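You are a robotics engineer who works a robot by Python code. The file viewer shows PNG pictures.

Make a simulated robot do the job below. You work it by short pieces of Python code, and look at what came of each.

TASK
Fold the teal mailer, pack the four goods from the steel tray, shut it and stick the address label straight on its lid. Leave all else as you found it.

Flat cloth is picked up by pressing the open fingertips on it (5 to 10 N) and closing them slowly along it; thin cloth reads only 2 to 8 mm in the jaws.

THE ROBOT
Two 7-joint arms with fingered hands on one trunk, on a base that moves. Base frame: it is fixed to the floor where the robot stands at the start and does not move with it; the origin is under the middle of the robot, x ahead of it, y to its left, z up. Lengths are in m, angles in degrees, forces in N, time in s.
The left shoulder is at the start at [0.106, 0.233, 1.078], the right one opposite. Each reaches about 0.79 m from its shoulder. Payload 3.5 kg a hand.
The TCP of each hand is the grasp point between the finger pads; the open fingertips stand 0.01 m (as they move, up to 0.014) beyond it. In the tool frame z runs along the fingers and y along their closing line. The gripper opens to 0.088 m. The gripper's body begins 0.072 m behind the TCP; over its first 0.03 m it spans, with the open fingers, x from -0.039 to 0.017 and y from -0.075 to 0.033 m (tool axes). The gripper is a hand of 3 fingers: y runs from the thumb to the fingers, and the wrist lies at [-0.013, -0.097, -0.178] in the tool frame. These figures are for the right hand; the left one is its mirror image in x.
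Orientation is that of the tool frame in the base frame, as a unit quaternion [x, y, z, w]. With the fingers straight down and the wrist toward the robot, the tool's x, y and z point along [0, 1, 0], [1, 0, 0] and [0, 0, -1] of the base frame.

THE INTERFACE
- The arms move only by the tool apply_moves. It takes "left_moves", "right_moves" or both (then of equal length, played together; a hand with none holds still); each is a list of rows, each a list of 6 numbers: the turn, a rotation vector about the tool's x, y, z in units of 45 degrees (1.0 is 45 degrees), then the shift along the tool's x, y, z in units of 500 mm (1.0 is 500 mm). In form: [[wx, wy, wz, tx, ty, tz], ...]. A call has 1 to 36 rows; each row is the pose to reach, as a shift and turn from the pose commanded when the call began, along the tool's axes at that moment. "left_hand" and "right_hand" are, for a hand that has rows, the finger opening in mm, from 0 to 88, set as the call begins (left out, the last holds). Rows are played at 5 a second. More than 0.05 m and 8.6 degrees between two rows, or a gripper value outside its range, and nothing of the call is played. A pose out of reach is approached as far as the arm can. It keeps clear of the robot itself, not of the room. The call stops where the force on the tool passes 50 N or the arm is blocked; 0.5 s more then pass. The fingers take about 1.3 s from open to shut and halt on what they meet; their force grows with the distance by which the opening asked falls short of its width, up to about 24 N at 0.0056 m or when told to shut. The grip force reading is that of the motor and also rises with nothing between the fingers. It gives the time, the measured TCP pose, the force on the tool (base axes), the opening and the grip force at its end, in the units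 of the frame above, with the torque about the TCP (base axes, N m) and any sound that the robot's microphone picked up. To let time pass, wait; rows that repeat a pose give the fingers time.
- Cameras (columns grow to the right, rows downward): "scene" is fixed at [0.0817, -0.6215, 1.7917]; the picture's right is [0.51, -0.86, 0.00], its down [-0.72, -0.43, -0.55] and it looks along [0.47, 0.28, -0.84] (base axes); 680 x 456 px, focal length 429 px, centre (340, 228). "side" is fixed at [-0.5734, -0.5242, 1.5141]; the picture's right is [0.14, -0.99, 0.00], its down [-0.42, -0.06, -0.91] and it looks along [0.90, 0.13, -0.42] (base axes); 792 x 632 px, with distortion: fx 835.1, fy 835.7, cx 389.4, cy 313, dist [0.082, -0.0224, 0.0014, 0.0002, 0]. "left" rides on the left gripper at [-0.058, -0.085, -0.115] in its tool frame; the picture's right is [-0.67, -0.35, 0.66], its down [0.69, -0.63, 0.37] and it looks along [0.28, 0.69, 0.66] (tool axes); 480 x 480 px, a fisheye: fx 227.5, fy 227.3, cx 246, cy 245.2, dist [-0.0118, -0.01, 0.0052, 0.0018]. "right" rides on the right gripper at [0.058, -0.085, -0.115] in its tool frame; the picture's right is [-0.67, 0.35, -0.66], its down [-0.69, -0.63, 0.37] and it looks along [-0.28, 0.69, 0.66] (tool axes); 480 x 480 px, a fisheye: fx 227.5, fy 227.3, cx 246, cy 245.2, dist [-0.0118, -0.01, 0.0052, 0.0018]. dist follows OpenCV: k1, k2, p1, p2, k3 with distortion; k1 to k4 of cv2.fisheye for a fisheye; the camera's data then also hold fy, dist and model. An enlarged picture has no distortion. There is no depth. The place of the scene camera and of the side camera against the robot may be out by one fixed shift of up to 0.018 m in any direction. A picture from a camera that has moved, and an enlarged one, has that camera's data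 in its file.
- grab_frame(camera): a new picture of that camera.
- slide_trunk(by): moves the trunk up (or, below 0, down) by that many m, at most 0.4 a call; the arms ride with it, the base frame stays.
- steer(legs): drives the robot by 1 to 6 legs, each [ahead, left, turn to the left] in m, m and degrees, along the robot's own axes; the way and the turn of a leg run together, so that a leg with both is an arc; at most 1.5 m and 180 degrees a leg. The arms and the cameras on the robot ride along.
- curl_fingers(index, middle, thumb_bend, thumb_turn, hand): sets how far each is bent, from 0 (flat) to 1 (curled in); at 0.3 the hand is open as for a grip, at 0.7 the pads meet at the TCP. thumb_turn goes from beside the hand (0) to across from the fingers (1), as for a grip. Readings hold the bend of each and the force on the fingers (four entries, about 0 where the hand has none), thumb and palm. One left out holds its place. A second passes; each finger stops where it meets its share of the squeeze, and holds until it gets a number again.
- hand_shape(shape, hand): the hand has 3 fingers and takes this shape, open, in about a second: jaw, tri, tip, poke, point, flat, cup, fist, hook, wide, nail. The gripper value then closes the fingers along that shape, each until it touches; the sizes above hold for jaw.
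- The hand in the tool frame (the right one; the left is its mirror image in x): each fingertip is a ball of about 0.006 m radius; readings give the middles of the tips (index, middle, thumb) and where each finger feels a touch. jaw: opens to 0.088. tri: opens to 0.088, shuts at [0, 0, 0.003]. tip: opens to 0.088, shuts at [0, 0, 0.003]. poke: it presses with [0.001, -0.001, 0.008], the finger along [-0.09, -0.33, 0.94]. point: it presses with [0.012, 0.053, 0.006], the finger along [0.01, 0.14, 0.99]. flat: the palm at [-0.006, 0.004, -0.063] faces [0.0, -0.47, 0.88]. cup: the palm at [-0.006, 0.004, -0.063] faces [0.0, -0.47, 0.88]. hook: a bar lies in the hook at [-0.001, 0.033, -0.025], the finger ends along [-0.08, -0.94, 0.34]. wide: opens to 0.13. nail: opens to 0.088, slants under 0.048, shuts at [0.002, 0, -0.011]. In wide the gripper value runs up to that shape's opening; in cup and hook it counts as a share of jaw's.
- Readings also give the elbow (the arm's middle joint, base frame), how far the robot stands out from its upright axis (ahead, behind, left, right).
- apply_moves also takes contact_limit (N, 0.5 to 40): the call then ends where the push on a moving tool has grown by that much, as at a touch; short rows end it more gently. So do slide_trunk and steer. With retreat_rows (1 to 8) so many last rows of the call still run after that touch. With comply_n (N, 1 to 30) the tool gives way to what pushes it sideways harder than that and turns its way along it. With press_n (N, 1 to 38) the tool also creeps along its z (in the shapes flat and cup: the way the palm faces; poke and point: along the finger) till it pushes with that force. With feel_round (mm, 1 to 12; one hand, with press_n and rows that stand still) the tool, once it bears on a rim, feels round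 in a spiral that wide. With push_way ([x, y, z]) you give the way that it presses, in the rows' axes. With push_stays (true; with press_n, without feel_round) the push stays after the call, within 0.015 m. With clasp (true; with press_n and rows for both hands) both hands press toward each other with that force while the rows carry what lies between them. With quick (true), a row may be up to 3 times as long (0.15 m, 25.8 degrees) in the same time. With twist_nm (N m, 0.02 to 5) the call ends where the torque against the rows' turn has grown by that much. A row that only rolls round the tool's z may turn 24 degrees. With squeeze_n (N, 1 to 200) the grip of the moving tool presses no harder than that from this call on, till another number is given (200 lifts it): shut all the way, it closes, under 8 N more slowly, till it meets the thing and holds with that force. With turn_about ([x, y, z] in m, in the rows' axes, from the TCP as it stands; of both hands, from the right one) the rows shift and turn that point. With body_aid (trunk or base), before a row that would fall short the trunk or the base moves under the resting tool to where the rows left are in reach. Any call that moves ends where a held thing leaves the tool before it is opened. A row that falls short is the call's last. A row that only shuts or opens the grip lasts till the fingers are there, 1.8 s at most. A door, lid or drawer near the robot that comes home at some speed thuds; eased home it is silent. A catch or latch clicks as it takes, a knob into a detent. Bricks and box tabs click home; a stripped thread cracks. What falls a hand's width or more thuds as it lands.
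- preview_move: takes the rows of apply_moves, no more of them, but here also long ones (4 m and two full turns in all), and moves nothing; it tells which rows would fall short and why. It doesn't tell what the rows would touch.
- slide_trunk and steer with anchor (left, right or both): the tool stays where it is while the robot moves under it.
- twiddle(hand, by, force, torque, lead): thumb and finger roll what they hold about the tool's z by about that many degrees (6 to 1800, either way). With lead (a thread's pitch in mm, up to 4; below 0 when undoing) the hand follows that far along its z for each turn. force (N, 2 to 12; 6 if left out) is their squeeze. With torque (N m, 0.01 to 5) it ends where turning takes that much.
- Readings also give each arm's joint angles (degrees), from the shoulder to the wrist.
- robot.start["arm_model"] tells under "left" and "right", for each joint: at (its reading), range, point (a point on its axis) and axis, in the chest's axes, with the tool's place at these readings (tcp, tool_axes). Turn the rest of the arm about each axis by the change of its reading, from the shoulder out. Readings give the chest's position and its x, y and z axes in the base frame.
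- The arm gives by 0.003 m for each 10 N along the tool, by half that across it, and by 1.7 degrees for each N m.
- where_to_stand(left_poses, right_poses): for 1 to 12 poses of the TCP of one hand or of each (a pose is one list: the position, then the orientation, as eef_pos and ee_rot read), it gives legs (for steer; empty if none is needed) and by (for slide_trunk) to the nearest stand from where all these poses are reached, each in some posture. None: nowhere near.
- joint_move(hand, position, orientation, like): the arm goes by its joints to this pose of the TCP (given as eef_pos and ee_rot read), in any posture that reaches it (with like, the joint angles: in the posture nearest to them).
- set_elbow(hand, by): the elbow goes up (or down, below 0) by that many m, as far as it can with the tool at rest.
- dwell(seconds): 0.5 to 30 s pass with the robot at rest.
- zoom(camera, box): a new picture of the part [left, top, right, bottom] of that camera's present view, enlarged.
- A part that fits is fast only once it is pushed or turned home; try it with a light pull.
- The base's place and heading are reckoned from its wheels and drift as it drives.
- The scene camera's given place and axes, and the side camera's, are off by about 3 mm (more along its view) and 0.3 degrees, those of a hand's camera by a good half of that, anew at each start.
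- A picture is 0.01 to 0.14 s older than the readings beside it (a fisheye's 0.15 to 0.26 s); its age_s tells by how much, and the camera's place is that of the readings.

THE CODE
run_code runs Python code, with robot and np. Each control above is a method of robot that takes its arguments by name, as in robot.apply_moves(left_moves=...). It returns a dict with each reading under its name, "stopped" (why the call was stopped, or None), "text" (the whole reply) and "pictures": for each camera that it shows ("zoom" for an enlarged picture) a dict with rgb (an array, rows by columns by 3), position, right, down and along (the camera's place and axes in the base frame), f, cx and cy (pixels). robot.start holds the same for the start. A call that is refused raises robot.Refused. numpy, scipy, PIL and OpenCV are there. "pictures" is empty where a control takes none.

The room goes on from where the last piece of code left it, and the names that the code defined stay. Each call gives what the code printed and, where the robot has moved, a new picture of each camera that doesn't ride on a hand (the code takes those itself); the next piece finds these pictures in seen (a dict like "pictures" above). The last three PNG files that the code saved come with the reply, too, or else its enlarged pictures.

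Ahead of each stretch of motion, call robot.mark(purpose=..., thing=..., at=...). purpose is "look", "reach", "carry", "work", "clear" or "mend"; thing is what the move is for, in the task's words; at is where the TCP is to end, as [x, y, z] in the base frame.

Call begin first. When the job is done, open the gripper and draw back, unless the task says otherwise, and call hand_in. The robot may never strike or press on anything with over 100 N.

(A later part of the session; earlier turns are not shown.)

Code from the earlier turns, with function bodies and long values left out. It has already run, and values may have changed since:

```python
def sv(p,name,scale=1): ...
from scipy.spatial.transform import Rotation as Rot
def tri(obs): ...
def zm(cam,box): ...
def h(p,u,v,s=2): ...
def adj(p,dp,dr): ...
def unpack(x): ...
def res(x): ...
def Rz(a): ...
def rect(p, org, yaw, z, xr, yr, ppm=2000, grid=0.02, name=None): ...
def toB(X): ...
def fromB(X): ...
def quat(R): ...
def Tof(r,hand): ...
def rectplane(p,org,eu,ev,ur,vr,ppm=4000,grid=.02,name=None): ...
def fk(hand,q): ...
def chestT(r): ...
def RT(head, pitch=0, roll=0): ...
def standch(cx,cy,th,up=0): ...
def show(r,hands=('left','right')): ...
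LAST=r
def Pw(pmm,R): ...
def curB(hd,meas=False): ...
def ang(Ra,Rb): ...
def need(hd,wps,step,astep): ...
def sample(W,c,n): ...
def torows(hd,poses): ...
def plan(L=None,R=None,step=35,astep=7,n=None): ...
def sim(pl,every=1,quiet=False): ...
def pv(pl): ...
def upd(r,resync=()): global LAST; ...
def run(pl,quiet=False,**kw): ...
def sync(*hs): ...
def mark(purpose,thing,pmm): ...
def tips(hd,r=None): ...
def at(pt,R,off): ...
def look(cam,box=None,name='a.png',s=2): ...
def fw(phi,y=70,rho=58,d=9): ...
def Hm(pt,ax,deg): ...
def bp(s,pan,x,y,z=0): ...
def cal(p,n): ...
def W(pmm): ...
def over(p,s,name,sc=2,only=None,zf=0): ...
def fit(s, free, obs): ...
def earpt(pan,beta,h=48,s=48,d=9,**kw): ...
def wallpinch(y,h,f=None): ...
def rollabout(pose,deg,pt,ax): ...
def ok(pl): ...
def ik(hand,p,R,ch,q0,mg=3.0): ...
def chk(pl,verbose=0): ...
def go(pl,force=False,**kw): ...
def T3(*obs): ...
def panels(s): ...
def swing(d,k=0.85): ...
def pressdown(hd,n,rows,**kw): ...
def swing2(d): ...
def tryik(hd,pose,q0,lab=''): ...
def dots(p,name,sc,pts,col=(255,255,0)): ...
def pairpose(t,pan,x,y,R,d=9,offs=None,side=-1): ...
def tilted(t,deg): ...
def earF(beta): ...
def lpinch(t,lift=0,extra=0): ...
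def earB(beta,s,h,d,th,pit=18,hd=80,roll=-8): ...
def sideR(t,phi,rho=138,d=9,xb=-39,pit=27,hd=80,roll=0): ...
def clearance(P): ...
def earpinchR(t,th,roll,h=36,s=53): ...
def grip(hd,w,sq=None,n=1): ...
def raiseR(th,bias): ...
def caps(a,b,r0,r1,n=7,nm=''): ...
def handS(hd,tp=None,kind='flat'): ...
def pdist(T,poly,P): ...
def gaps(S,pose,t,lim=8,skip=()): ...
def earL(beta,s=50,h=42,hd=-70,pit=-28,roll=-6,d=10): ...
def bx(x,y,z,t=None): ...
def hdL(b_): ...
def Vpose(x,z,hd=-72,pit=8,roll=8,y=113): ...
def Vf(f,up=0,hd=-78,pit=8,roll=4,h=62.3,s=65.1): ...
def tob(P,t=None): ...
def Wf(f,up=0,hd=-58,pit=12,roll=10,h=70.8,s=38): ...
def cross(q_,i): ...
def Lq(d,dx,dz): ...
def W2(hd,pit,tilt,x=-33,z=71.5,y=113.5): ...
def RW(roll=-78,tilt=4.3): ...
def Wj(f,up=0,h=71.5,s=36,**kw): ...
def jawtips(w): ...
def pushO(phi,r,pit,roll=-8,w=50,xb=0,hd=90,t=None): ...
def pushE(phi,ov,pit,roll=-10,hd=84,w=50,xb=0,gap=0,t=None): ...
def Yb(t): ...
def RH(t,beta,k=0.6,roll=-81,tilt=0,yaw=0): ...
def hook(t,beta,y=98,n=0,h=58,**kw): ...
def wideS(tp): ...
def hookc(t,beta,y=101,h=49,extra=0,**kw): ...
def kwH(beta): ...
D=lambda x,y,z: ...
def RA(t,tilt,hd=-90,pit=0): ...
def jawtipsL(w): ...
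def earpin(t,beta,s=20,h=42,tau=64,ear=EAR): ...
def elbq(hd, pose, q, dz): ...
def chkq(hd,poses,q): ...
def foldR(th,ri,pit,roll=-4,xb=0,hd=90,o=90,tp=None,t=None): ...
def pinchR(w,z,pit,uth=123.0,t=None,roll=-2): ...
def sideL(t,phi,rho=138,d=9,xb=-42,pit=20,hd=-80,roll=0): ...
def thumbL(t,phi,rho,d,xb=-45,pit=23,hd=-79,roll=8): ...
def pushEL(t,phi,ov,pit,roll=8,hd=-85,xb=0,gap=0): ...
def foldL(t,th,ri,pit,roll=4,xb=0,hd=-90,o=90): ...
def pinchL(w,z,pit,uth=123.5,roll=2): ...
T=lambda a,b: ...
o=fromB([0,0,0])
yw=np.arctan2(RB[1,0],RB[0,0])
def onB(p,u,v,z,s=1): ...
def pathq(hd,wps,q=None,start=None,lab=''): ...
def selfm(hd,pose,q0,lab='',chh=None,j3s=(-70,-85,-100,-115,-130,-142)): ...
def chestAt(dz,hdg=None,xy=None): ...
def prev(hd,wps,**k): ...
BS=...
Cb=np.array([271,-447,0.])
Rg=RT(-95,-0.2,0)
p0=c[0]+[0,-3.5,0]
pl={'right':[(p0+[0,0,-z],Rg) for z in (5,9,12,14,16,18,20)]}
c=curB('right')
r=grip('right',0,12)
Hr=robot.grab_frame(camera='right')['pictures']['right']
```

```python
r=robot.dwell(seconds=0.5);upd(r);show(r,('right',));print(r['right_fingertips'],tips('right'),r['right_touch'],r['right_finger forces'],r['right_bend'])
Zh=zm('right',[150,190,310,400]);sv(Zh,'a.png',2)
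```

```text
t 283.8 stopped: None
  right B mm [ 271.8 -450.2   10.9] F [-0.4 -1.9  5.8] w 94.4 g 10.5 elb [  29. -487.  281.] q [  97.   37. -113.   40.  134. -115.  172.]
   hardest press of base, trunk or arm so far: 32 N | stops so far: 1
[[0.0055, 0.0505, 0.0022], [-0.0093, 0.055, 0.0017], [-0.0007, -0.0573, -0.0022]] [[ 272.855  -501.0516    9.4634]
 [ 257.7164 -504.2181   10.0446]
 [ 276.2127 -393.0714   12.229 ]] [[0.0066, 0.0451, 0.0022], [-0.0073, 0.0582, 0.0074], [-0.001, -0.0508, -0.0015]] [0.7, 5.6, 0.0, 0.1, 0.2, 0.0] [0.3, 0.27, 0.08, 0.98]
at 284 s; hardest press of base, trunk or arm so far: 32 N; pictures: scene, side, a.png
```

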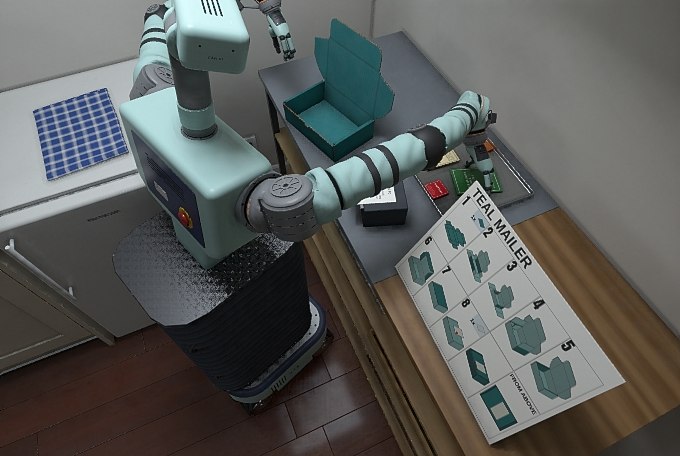

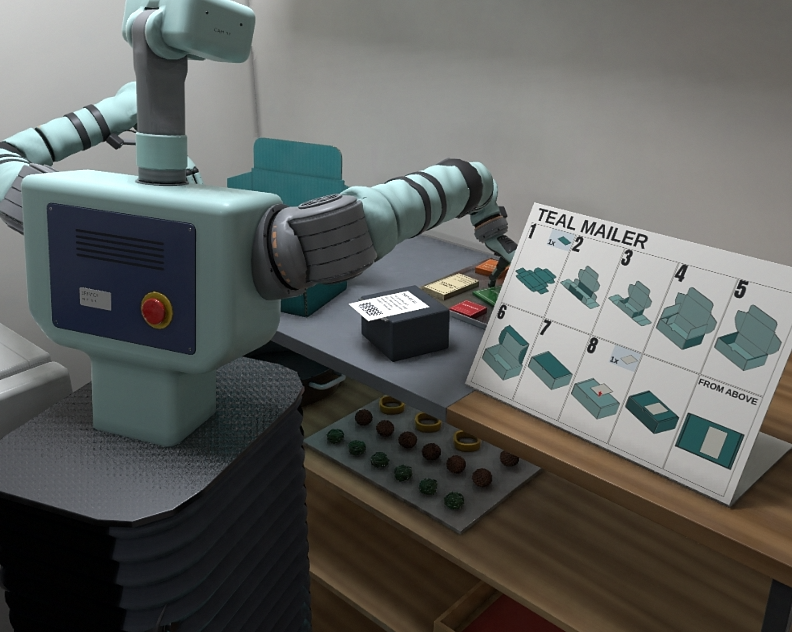

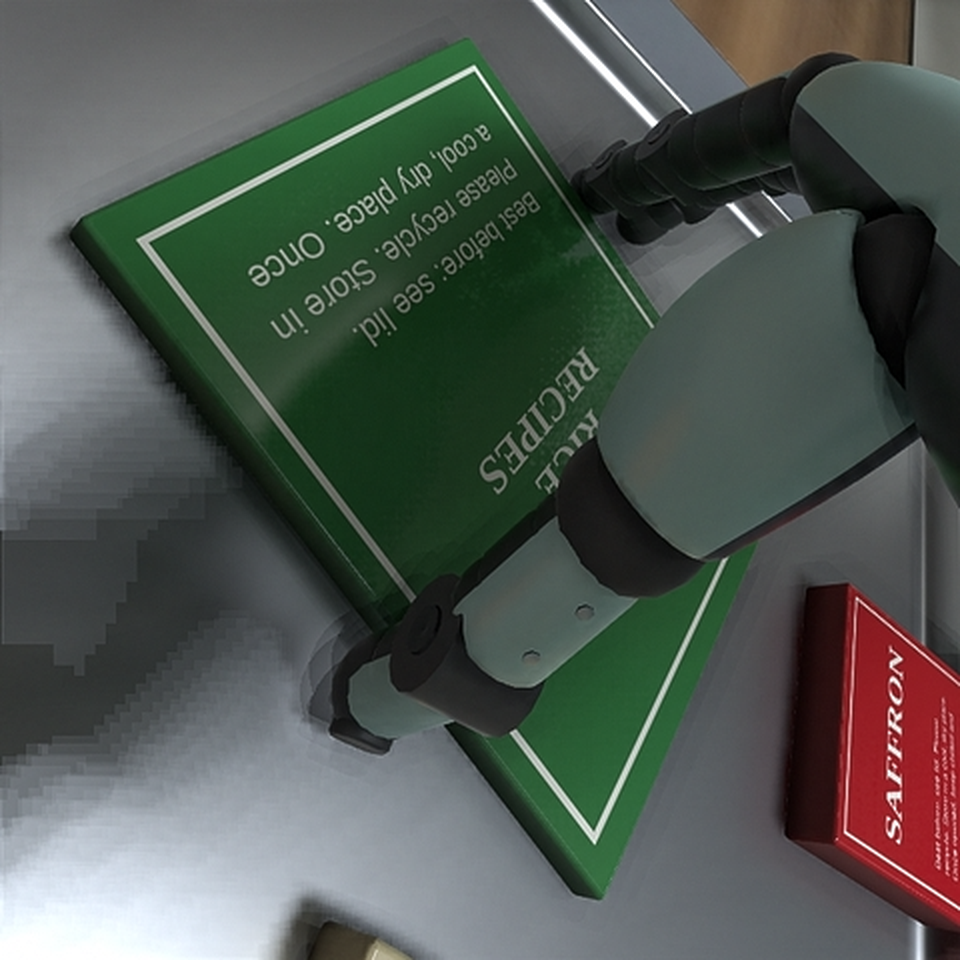

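```python
c=curB('right')
R2=c[1]@Rot.from_euler('x',-1.2,degrees=True).as_matrix()
thp=np.array([0,-57,-2.]);p2=at(c[0]+c[1]@thp,R2,thp)
print(p2[0]-c[0],(R2@[0,55,0]+p2[0])-(c[1]@[0,55,0]+c[0]))
mark('reach','recipe booklet',p2[0])
r=run({'right':[p2]*3},right_hand=0,squeeze_n=14)
print(r['right_fingertips'],tips('right'),r['right_touch'],r['right_finger forces'])
```

```text
[-0.0002 -0.0287  1.1942] [ 0.003 -0.016  2.346]
t 284.5 stopped: None
  right B mm [ 272.4 -450.7   11.6] F [ 0.1 -0.7  5.4] w 89.6 g 14.3 elb [  27. -484.  277.] q [  97.   37. -113.   39.  135. -116.  172.]
   right joints allow a turn about the tool's z of: [0.0, -120.0] | hardest press of base, trunk or arm so far: 32 N | stops so far: 1
[[0.0068, 0.0489, 0.0017], [-0.0084, 0.0473, 0.0029], [0.0003, -0.0509, -0.0001]] [[ 274.9474 -500.0278   11.0657]
 [ 259.9379 -497.1479    9.8567]
 [ 277.1058 -400.0252   10.4729]] [[0.0057, 0.0454, 0.0016], [-0.0076, 0.0483, 0.0085], [-0.0011, -0.0481, -0.0003]] [11.2, 4.0, 0.0, 0.0, 11.8, 0.0]
at 285 s; hardest press of base, trunk or arm so far: 32 N; pictures: scene, side
```

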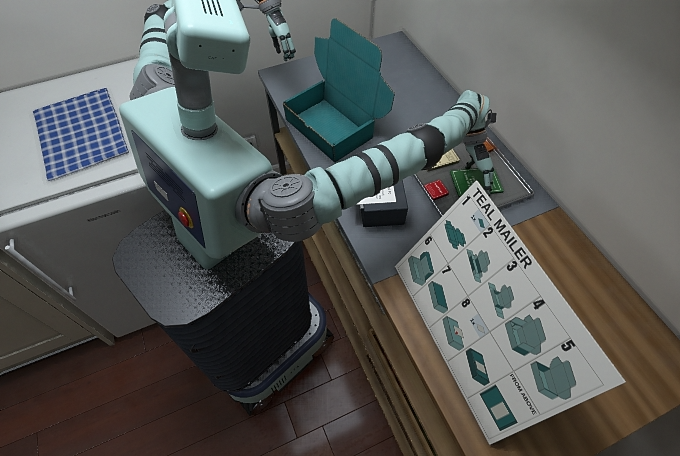

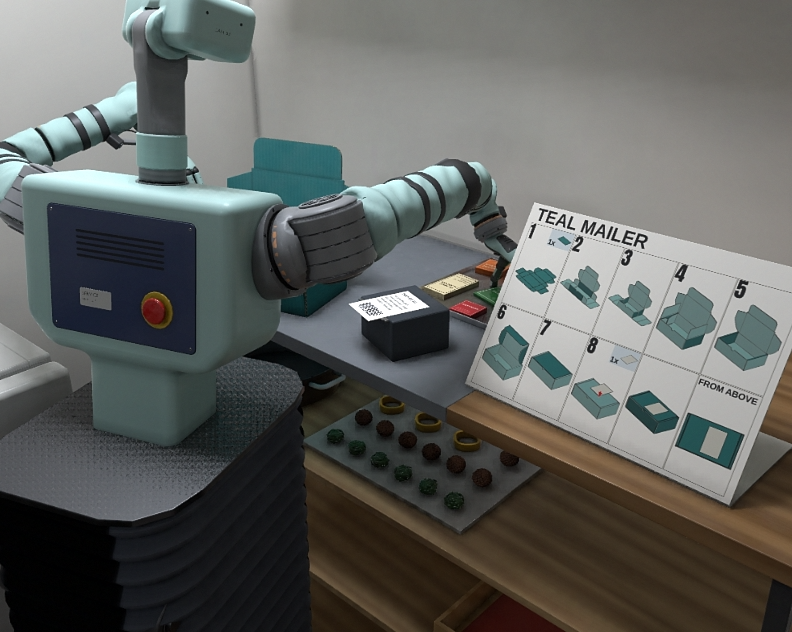

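```python
c=curB('right')
mark('carry','recipe booklet into the mailer',bx(8,0,14))
pl={'right':[(c[0]+[0,0,z],c[1]) for z in (3,6,12,24,40)]}
r=run(pl)
print(r['right_fingertips'],r['right_touch'],r['right_finger forces'])
Hr=robot.grab_frame(camera='right')['pictures']['right'];sv(Hr,'a.png',2)
Zs=zm('scene',[270,10,420,170]);sv(Zs,'b.png',1.5)
Zs2=zm('side',[215,120,375,330]);sv(Zs2,'c.png',1.5)
```

```text
t 285.9 stopped: None
  right B mm [ 271.4 -450.3   51. ] F [-0.3 -0.3 -0.4] w 87.8 g 13.9 elb [  25. -488.  311.] q [ 103.   40. -117.   43.  140. -118.  173.]
   right joints allow a turn about the tool's z of: [10.0, -200.0] | hardest press of base, trunk or arm so far: 32 N | stops so far: 1
[[0.007, 0.0477, 0.0031], [-0.0089, 0.047, 0.0033], [-0.0002, -0.0534, 0.0003]] [[0.0059, 0.0446, 0.0031], [-0.0077, 0.042, 0.0023], [-0.0012, -0.0472, 0.0012]] [9.8, 1.2, 0.0, 0.1, 11.3, 0.1]
at 286 s; hardest press of base, trunk or arm so far: 32 N; pictures: scene, side, a.png, b.png, c.png
```

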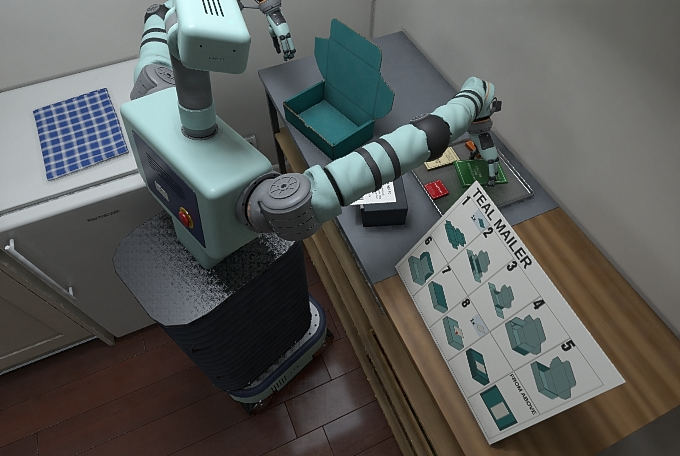

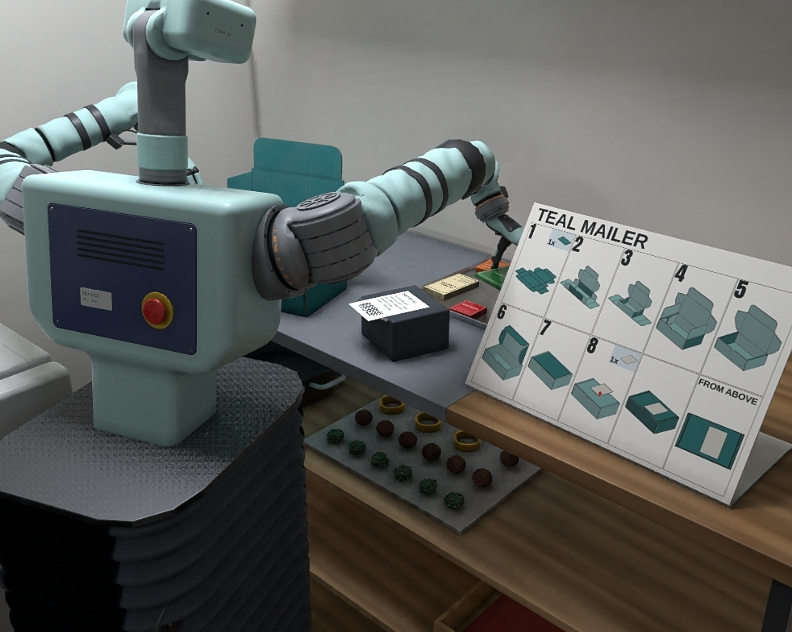

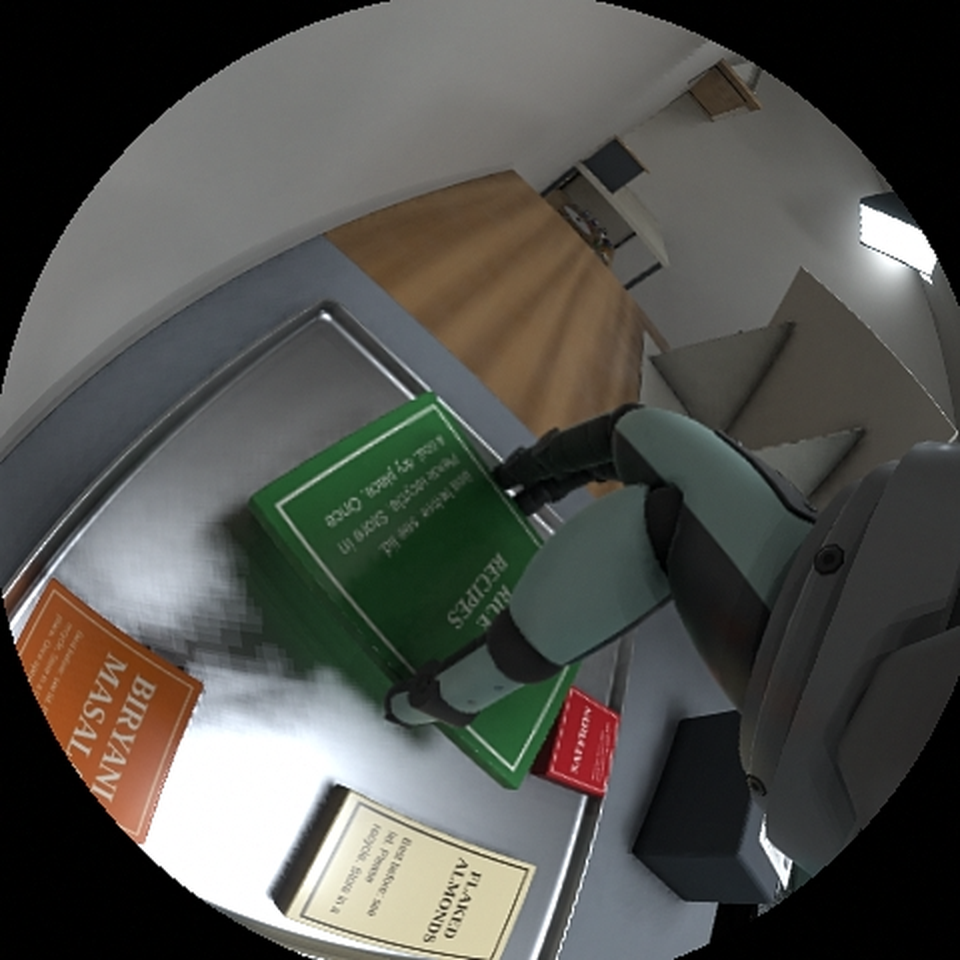

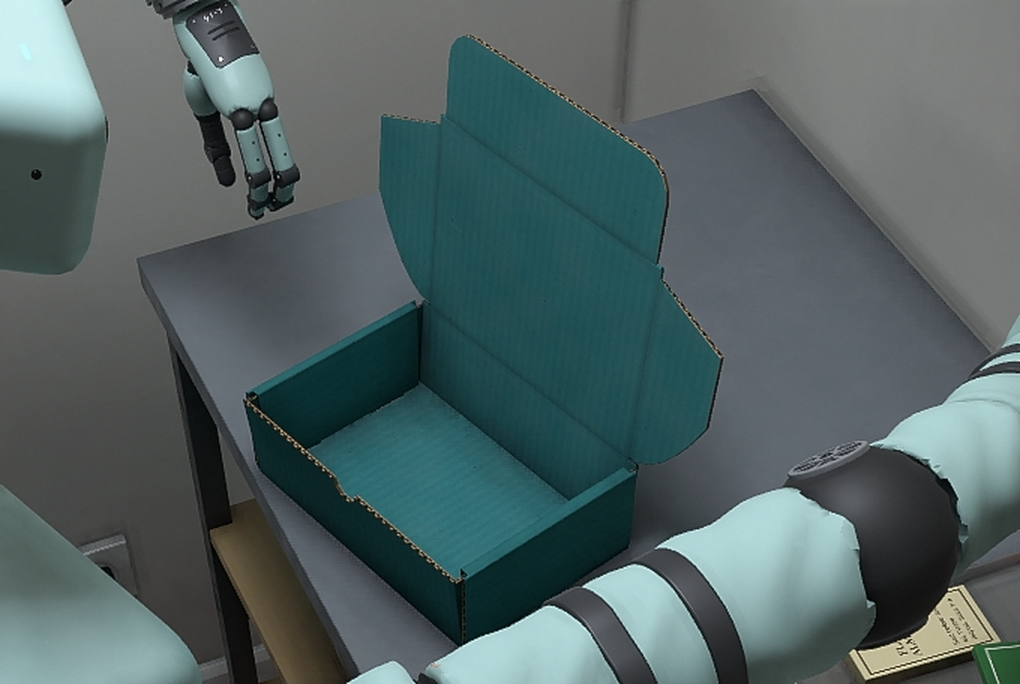

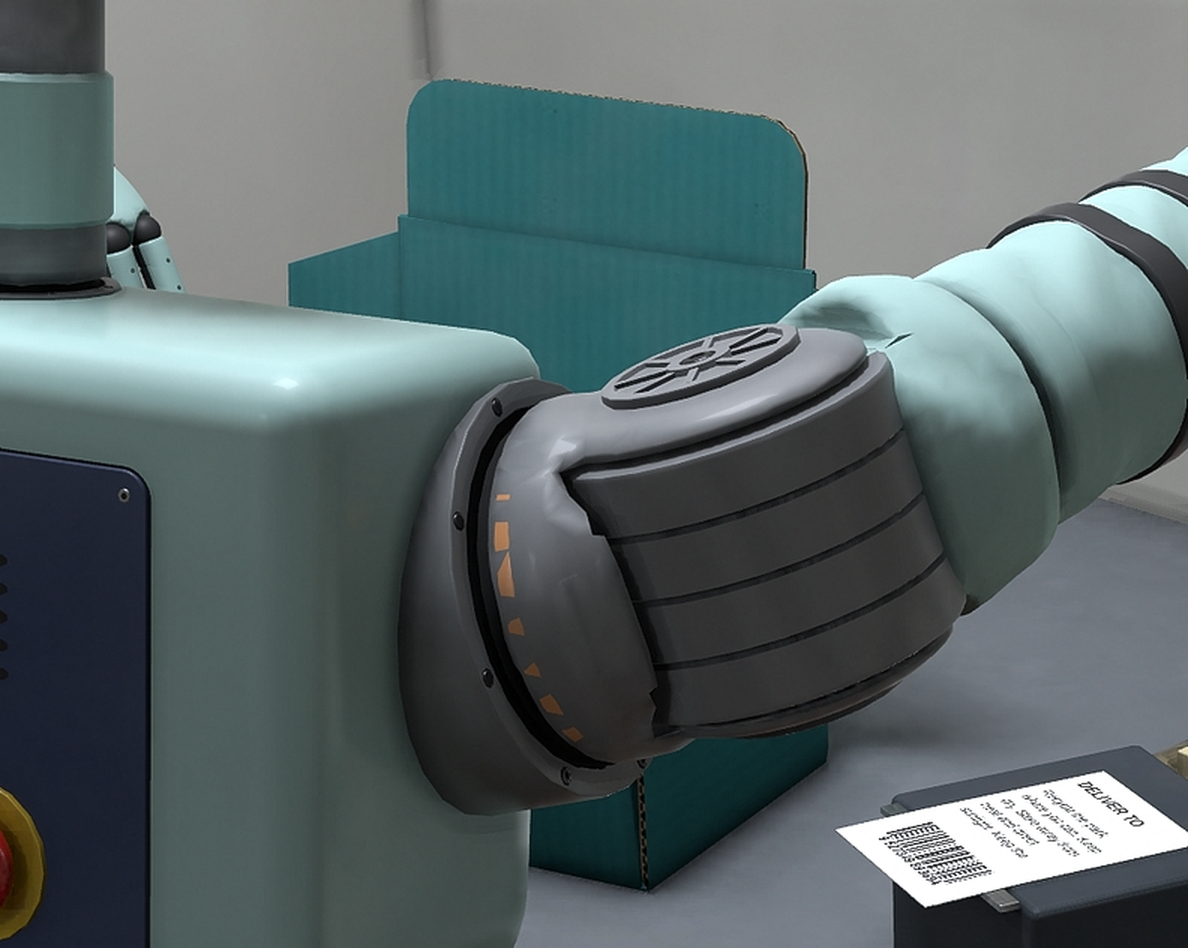

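```python
As=cal(Zs,'scene');Ad=cal(Zs2,'side')
BS=fit(BS,['x','y','yaw','lid','f'],[(As,1.5,'lid',288.5,105.5,0,443,115),(As,1.5,'lid',288.5,-105.5,0,661,266),(As,1.5,'lid',142.5,105.5,0,426,303),(As,1.5,'lid',142.5,-105.5,0,630,458),(As,1.5,'base',74.5,107.5,0,421,382),(As,1.5,'dL',261,166,0,383,116),(As,1.5,'dR',261,-166,0,721,357),(As,1.5,'dR',207,-166,0,708,428),(As,1.5,'f',-144.5,113,0,249,398),(As,1.5,'f',-144.5,-113,0,459,580),
 (Ad,1.5,'lid',288.5,105.5,0,399,215),(Ad,1.5,'lid',288.5,-105.5,0,813,270),(Ad,1.5,'dL',261,166,0,289,263)])
over(As,BS,'a.png',sc=1.5,only=['base','f','b','lid','t','dL','dR','oL','oR','sL','sR'])
c=curB('right',True);zt=c[0][2]+0.5
Q=np.array([onB(Hr,u,v,zt,2) for u,v in [(251,497),(434,392),(517,783)]]);Qt=(Q-c[0])@c[1]
print(Qt.round(1));cen=(Qt[1]+Qt[2])/2;print('centre',cen.round(1),'len',np.linalg.norm(Qt[0]-Qt[2]),'w',np.linalg.norm(Qt[0]-Qt[1]),'ang',np.degrees(np.arctan2(*(Qt[0]-Qt[2])[1::-1])))
```

```text
{'x': -12.7, 'y': -82.4, 'yaw': 16.6, 'lid': 0.6, 'f': 86.7} res [1.4 1.5 3.3 1.7 1.5 2.1 2.2 0.4 1.7 2.5 1.2 1.5 0.9]
[[ 69.5 -33.9  -1.2]
 [ 51.3  51.2   0.3]
 [-48.6 -54.7  -1.4]]
centre [ 1.3 -1.8 -0.5] len 119.98166526598965 w 87.01293007363898 ang 9.993689064373037
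at 286 s; hardest press of base, trunk or arm so far: 32 N; pictures: a.png
```

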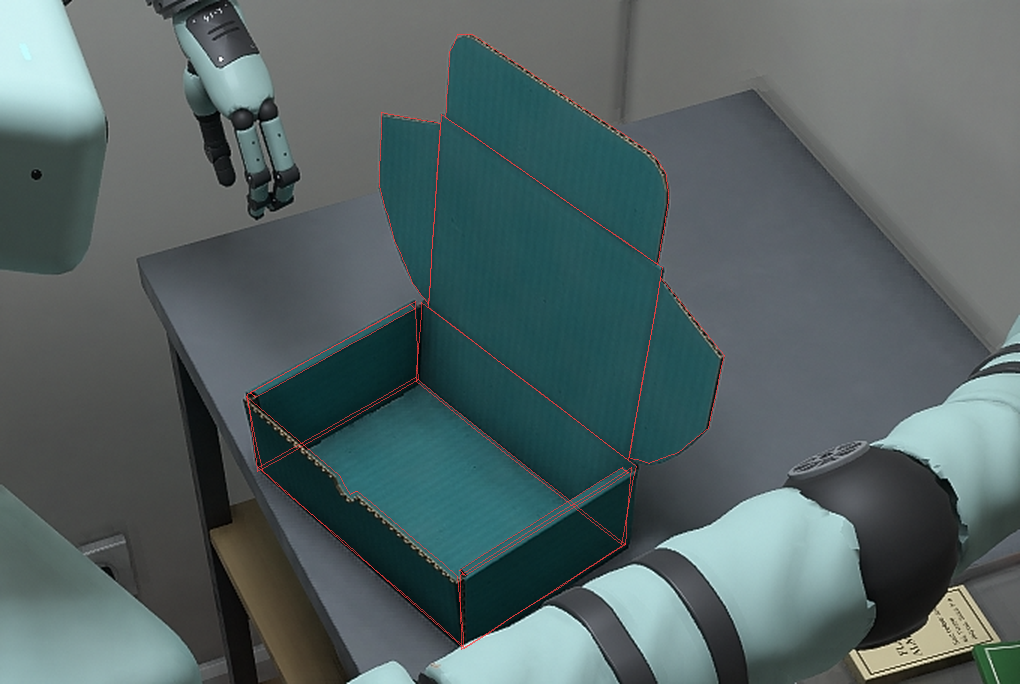

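```python
def slab(L,Wd,T,cen,angd):
    a=np.radians(angd);u=np.array([np.cos(a),np.sin(a),0]);v=np.array([-np.sin(a),np.cos(a),0])
    return [(np.array(cen,float)+u*i*L/2+v*j*Wd/2,T/2,'good') for i in np.linspace(-1,1,5) for j in np.linspace(-1,1,5) if abs(i)==1 or abs(j)==1]
SB=handS('right',None,'jaw')+slab(116,82,8,[1.3,-2,4],10)
c=curB('right');Rp=RT(26.6,0.5,0)
wp=[(np.array([235,-420,105]),RT(-70,0.5)),(np.array([130,-365,125]),RT(-25,0.5)),(bx(-2,-235,122),RT(12,0.5)),(bx(-2,-110,118),RT(24,0.5)),(bx(3,-12,100),Rp),(bx(5,-5,60),Rp),(bx(5,-5,22),Rp)]
pl=plan(R=wp,step=35,astep=7)
for p in pl['right']:
    g_=gaps(SB,p,BS,14)
    if g_: print(p[0].round(),g_)
print(chk(pl,3),ok(pl))
```

```text
[ -6. -86.  22.] {'base:index': 10, 'base:middle': 10, 'base:thumb': 12, 'base:good': 11, 'table:index': 13, 'table:middle': 13, 'table:good': 14}
   0 [ 262. -442.   65.] [ 108.   42. -123.   54.  138. -111.  169.] [  24. -494.  341.]
   3 [ 228. -416.  106.] [ 118.   52. -120.   79.  125. -105.  164.] [   9. -534.  396.]
   6 [ 179. -391.  116.] [ 121.   59. -117.  100.  113. -100.  159.] [  -3. -566.  415.]
   9 [ 130. -365.  125.] [ 122.   64. -112.  116.  103.  -96.  151.] [ -12. -591.  423.]
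   12 [  86. -333.  123.] [ 121.   66. -107.  126.   93.  -90.  141.] [ -12. -601.  418.]
   15 [  46. -285.  121.] [ 119.   62. -103.  130.   87.  -84.  131.] [  -5. -582.  413.]
   18 [  16. -185.  117.] [119.  45. -99. 119.  88. -82. 128.] [   4. -491.  407.]
   21 [ -6. -91.  91.] [118.  26. -97. 102.  89. -82. 126.] [ -10. -400.  379.]
right n 24 err 0.0 margin 3 (7, 0) maxstep 10 end q [ 111.   21. -101.   98.   79.  -79.  130.] elb [  -6. -382.  332.] {}
False True
at 286 s; hardest press of base, trunk or arm so far: 32 N; pictures: scene, side
```

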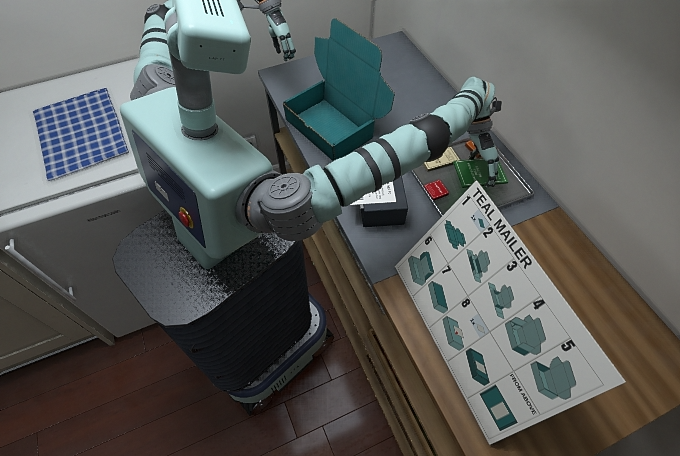

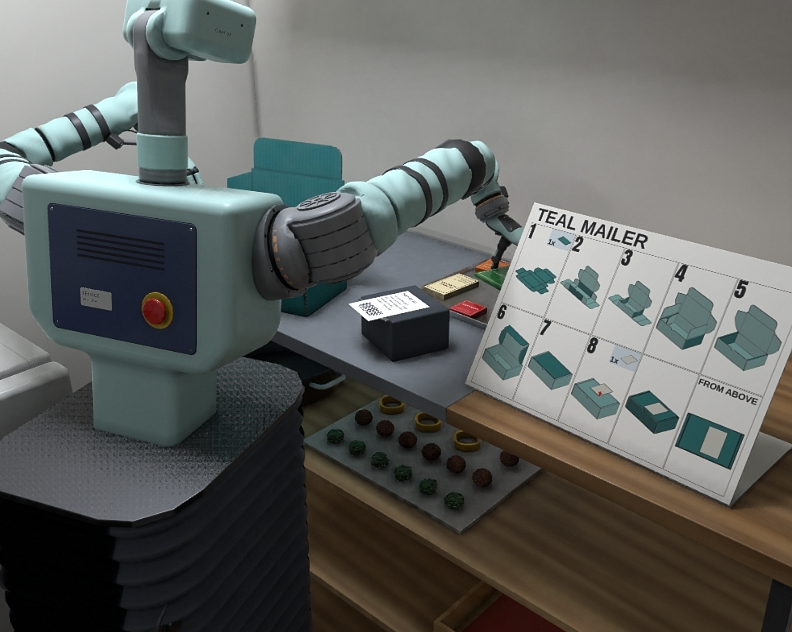

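```python
mark('carry','recipe booklet into the mailer',bx(5,-5,13))
r=run(pl)
print(r['right_finger forces'])
if not r['stopped']:
    r=run({'right':[(bx(5,-5,z),Rp) for z in (18,15,13,11.5)]},contact_limit=2)
    print(r['right_finger forces'],tips('right'))
    Hr=robot.grab_frame(camera='right')['pictures']['right'];sv(Hr,'a.png',2)
```

```text
t 287.5 stopped: stopped in row 6 (right hand): the held thing left the tool; the commanded pose is now the measured one
  right B mm [ 221.9 -414.5  107.1] F [-0.9  0.4  0.4] w 63.2 g 0.1 elb [   9. -555.  390.] q [ 115.   55. -114.   84.  123. -110.  167.]
   right joints allow a turn about the tool's z of: [30.0, -200.0] | hardest press of base, trunk or arm so far: 32 N | stops so far: 1 | stopped in row 6 (right hand): the held thing left the tool; the commanded pose is now the measured one
[0.0, 0.0, 0.0, 0.0, 0.0, 0.0]
at 288 s; hardest press of base, trunk or arm so far: 32 N; pictures: scene, side
```

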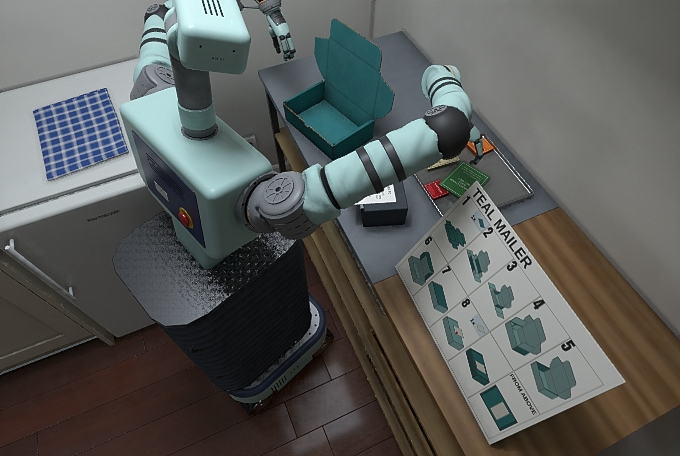

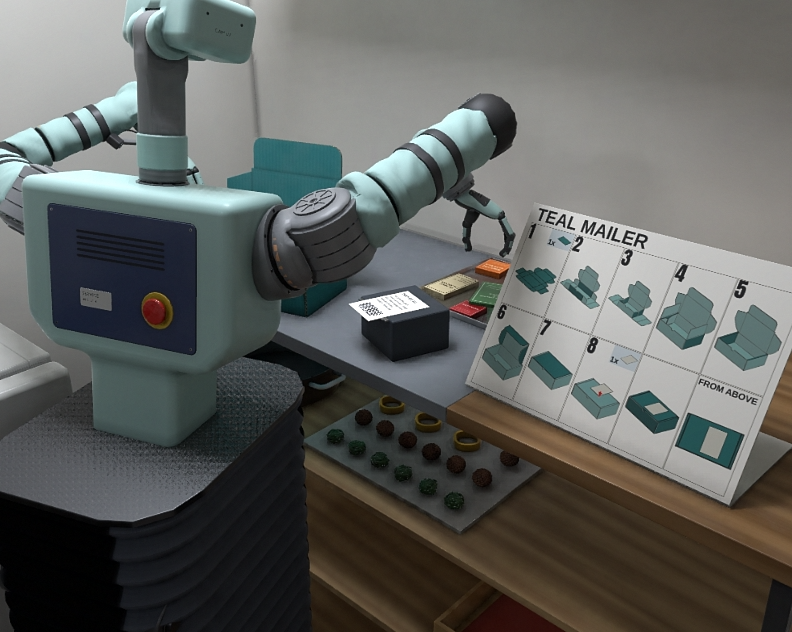

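```python
print(LAST['text'][-700:])
Hr=robot.grab_frame(camera='right')['pictures']['right'];sv(Hr,'a.png',2)
Zg=zm('scene',[410,120,540,220]); sv(Zg,'b.png',1.5)
Zsd=zm('side',[420,255,520,335]);sv(Zsd,'c.png')
```

```text
t_fingertips: [[0.0047, 0.0411, 0.004], [-0.0089, 0.0374, 0.0033], [-0.0004, -0.0357, 0.004]]
right_joint angles: [115.3, 54.9, -113.6, 83.8, 122.6, -109.8, 167.3]
right_elbow: [0.6416, -0.4965, 1.2402]
right joints allow a turn about the tool's z of: [30.0, -200.0]
trunk travel left (down, up): [-0.2, 0.254]
robot x, y, heading: [0.4111, -0.06, -15.2]
stands out: [0.652, 0.257, 0.562, 0.437]
chest position: [0.435, -0.0666, 1.1218]
chest axes: [[0.9507, -0.2558, -0.1754], [0.2597, 0.9657, -0.0007], [0.1695, -0.0449, 0.9845]]
hardest press of base, trunk or arm so far: 32 N
stops so far: 1
stopped in row 6 (right hand): the held thing left the tool; the commanded pose is now the measured one
at 290 s; hardest press of base, trunk or arm so far: 32 N; pictures: a.png, b.png, c.png
```

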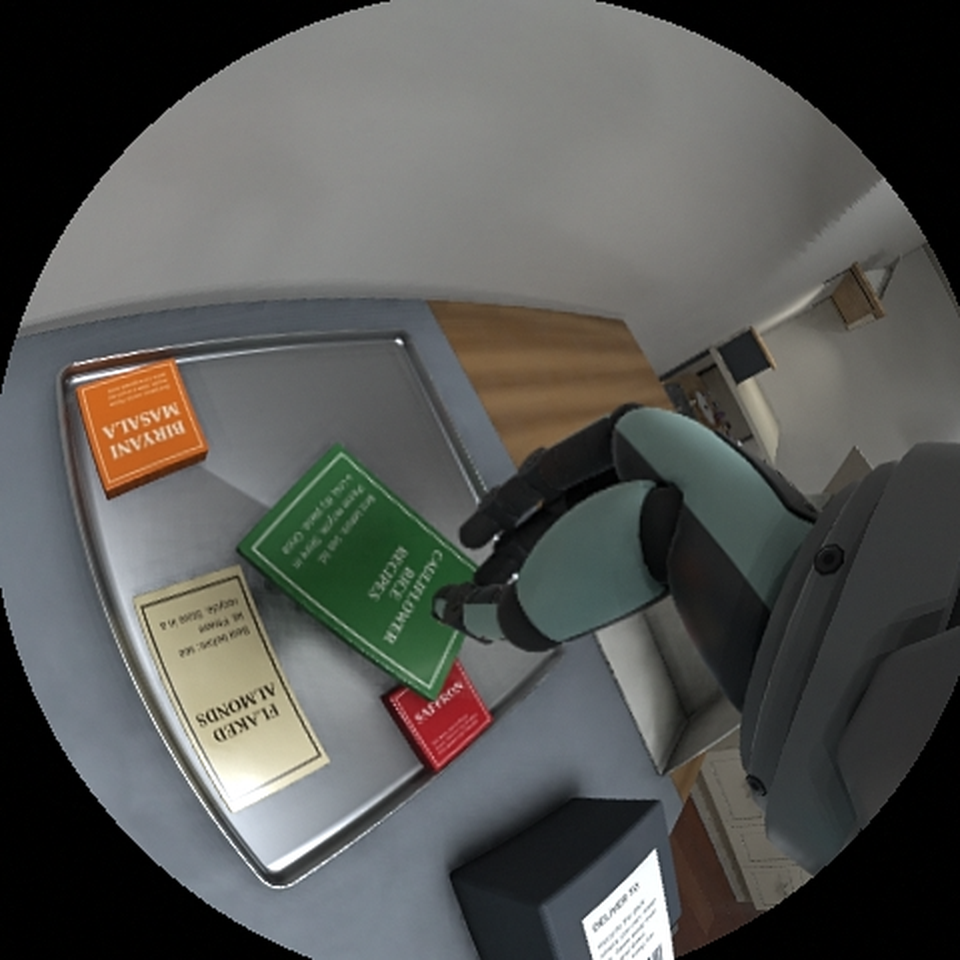

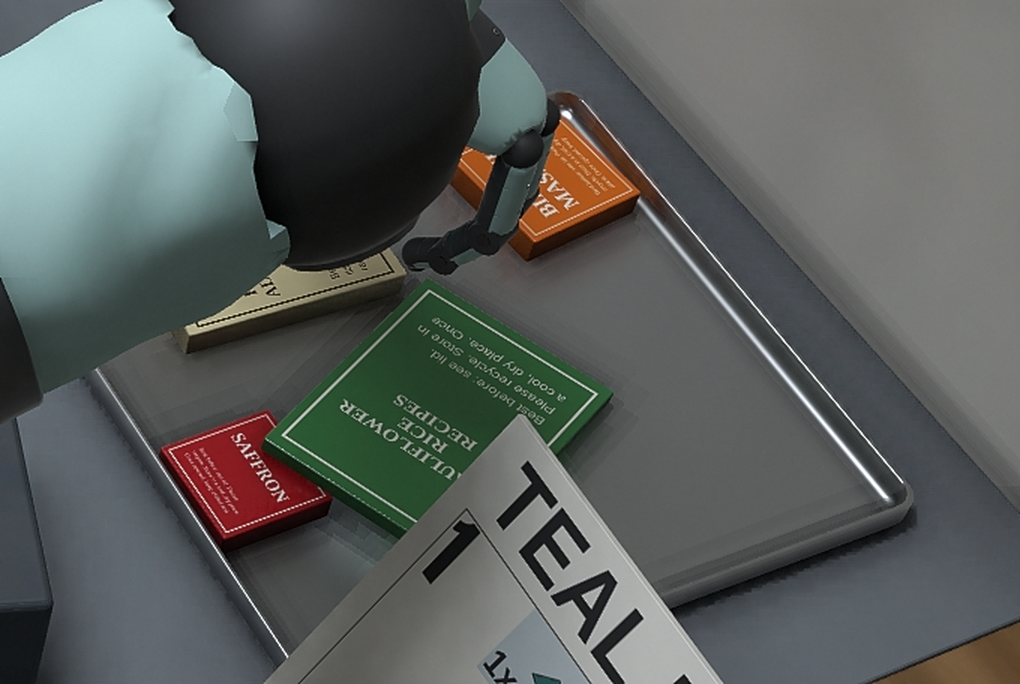

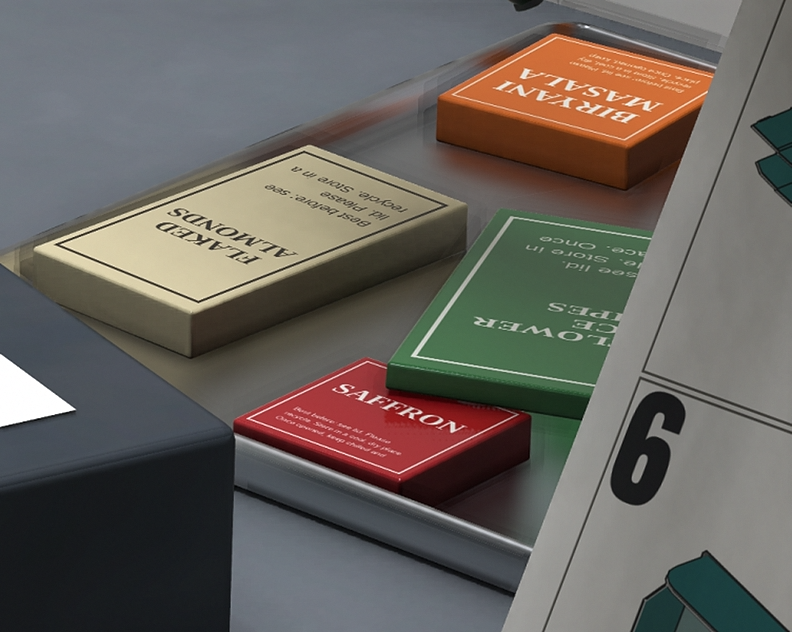

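```python
A=cal(Zg,'scene');B_=cal(Zsd,'side')
FL=T3((A,1.5,266,438),(Hr,2,432,696));FL2=T3((B_,1,387,365),(Hr,2,432,696))
BL=T3((A,1.5,427,279),(Hr,2,238,545));BL2=T3((B_,1,499,209),(Hr,2,238,545))
BR=T3((A,1.5,613,388),(Hr,2,339,443))
print(FL,FL2,BL,BL2,BR,T3((A,1.5,266,438),(B_,1,387,365)),T3((A,1.5,427,279),(B_,1,499,209)),sep='\n')
print('alm',T3((A,1.5,185,326),(Hr,2,330,761)),T3((B_,1,191,312),(Hr,2,330,761)),T3((B_,1,467,200),(Hr,2,242,564)))
print('saf',T3((A,1.5,161,443),(Hr,2,436,771)),T3((A,1.5,222,540),(Hr,2,493,720)))
print('mas',T3((A,1.5,529,231),(Hr,2,208,446)),T3((A,1.5,640,188),(Hr,2,175,360)))
rect(Hr,o,yw,o[2]+0.016,(0.10,0.43),(-0.57,-0.27),ppm=2500,name='a.png')
```

```text
(array([ 167.9, -424.8,   26. ]), [0.0009, 0.0009])
(array([ 167.3, -424.5,   25.1]), [0.0016, 0.0016])
(array([ 276.6, -374.8,   18.8]), [0.0002, 0.0002])
(array([ 276.3, -374.6,   17.1]), [0.0007, 0.0007])
(array([ 312.7, -454.1,   16.6]), [0.0015, 0.0015])
(array([ 168.4, -422.3,   23.6]), [0.0005, 0.0005])
(array([ 279.5, -371.9,   15. ]), [0.0003, 0.0003])
alm (array([ 170.6, -360.5,   23.7]), [0.002, 0.002]) (array([ 170. , -362.2,   19.2]), [0.001, 0.001]) (array([ 266.8, -371.4,   21.5]), [0.0006, 0.0006])
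saf (array([ 131.8, -405.9,   20. ]), [0.0006, 0.0006]) (array([ 129.9, -456. ,   17.7]), [0.0003, 0.0003])
mas (array([ 323.7, -375.7,   27.6]), [0.0002, 0.0002]) (array([ 379.7, -373.1,   24.5]), [0.0024, 0.0024])
at 290 s; hardest press of base, trunk or arm so far: 32 N; pictures: a.png
```

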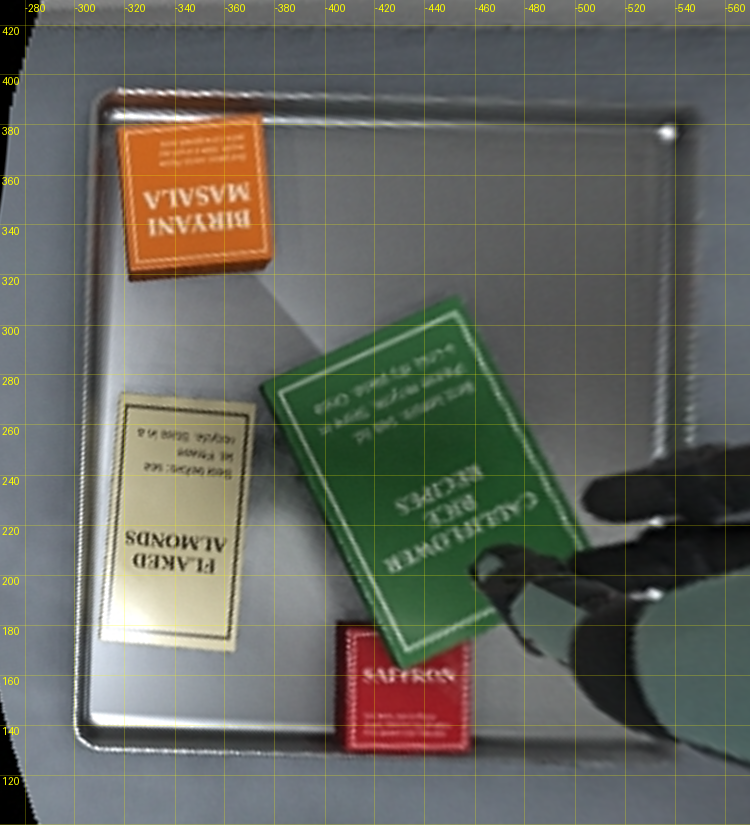

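```python
Cb=np.array([241,-441.3,0]);Rg=RT(-66,-1,-5)
pl=plan(R=[(Cb+[-3,4,70],Rg),(Cb+[0,0,32],Rg)],n=8)
g_=chk(pl)
if ok(pl):
    mark('mend','recipe booklet that fell back into the tray',Cb+[0,0,14])
    r=run(pl,right_hand=110)
    print(r['right_fingertips'],tips('right'))
    Hr=robot.grab_frame(camera='right')['pictures']['right'];sv(Hr,'a.png',2)
    rect(Hr,o,yw,o[2]+0.017,(0.14,0.34),(-0.55,-0.35),ppm=4000,grid=0.01,name='b.png')
```

```text
right n 8 err 0.0 margin 7 (7, 0) maxstep 3 end q [ 104.   51. -112.   71.  119. -104.  157.] elb [  26. -543.  333.] {'card': 99}
t 292.4 stopped: None
  right B mm [ 242.3 -442.5   32. ] F [ 0.4 -0.4 -0.4] w 110.4 g 0.0 elb [  27. -550.  338.] q [ 104.   52. -112.   73.  118. -104.  158.]
   right joints allow a turn about the tool's z of: [30.0, -180.0] | hardest press of base, trunk or arm so far: 32 N | stops so far: 1
[[0.0052, 0.0597, -0.004], [-0.0091, 0.0606, -0.0027], [-0.0002, -0.061, -0.005]] [[ 271.8668 -494.7216   34.6946]
 [ 259.1395 -501.4286   34.553 ]
 [ 217.5508 -386.8409   37.8853]]
at 292 s; hardest press of base, trunk or arm so far: 32 N; pictures: scene, side, a.png, b.png
```

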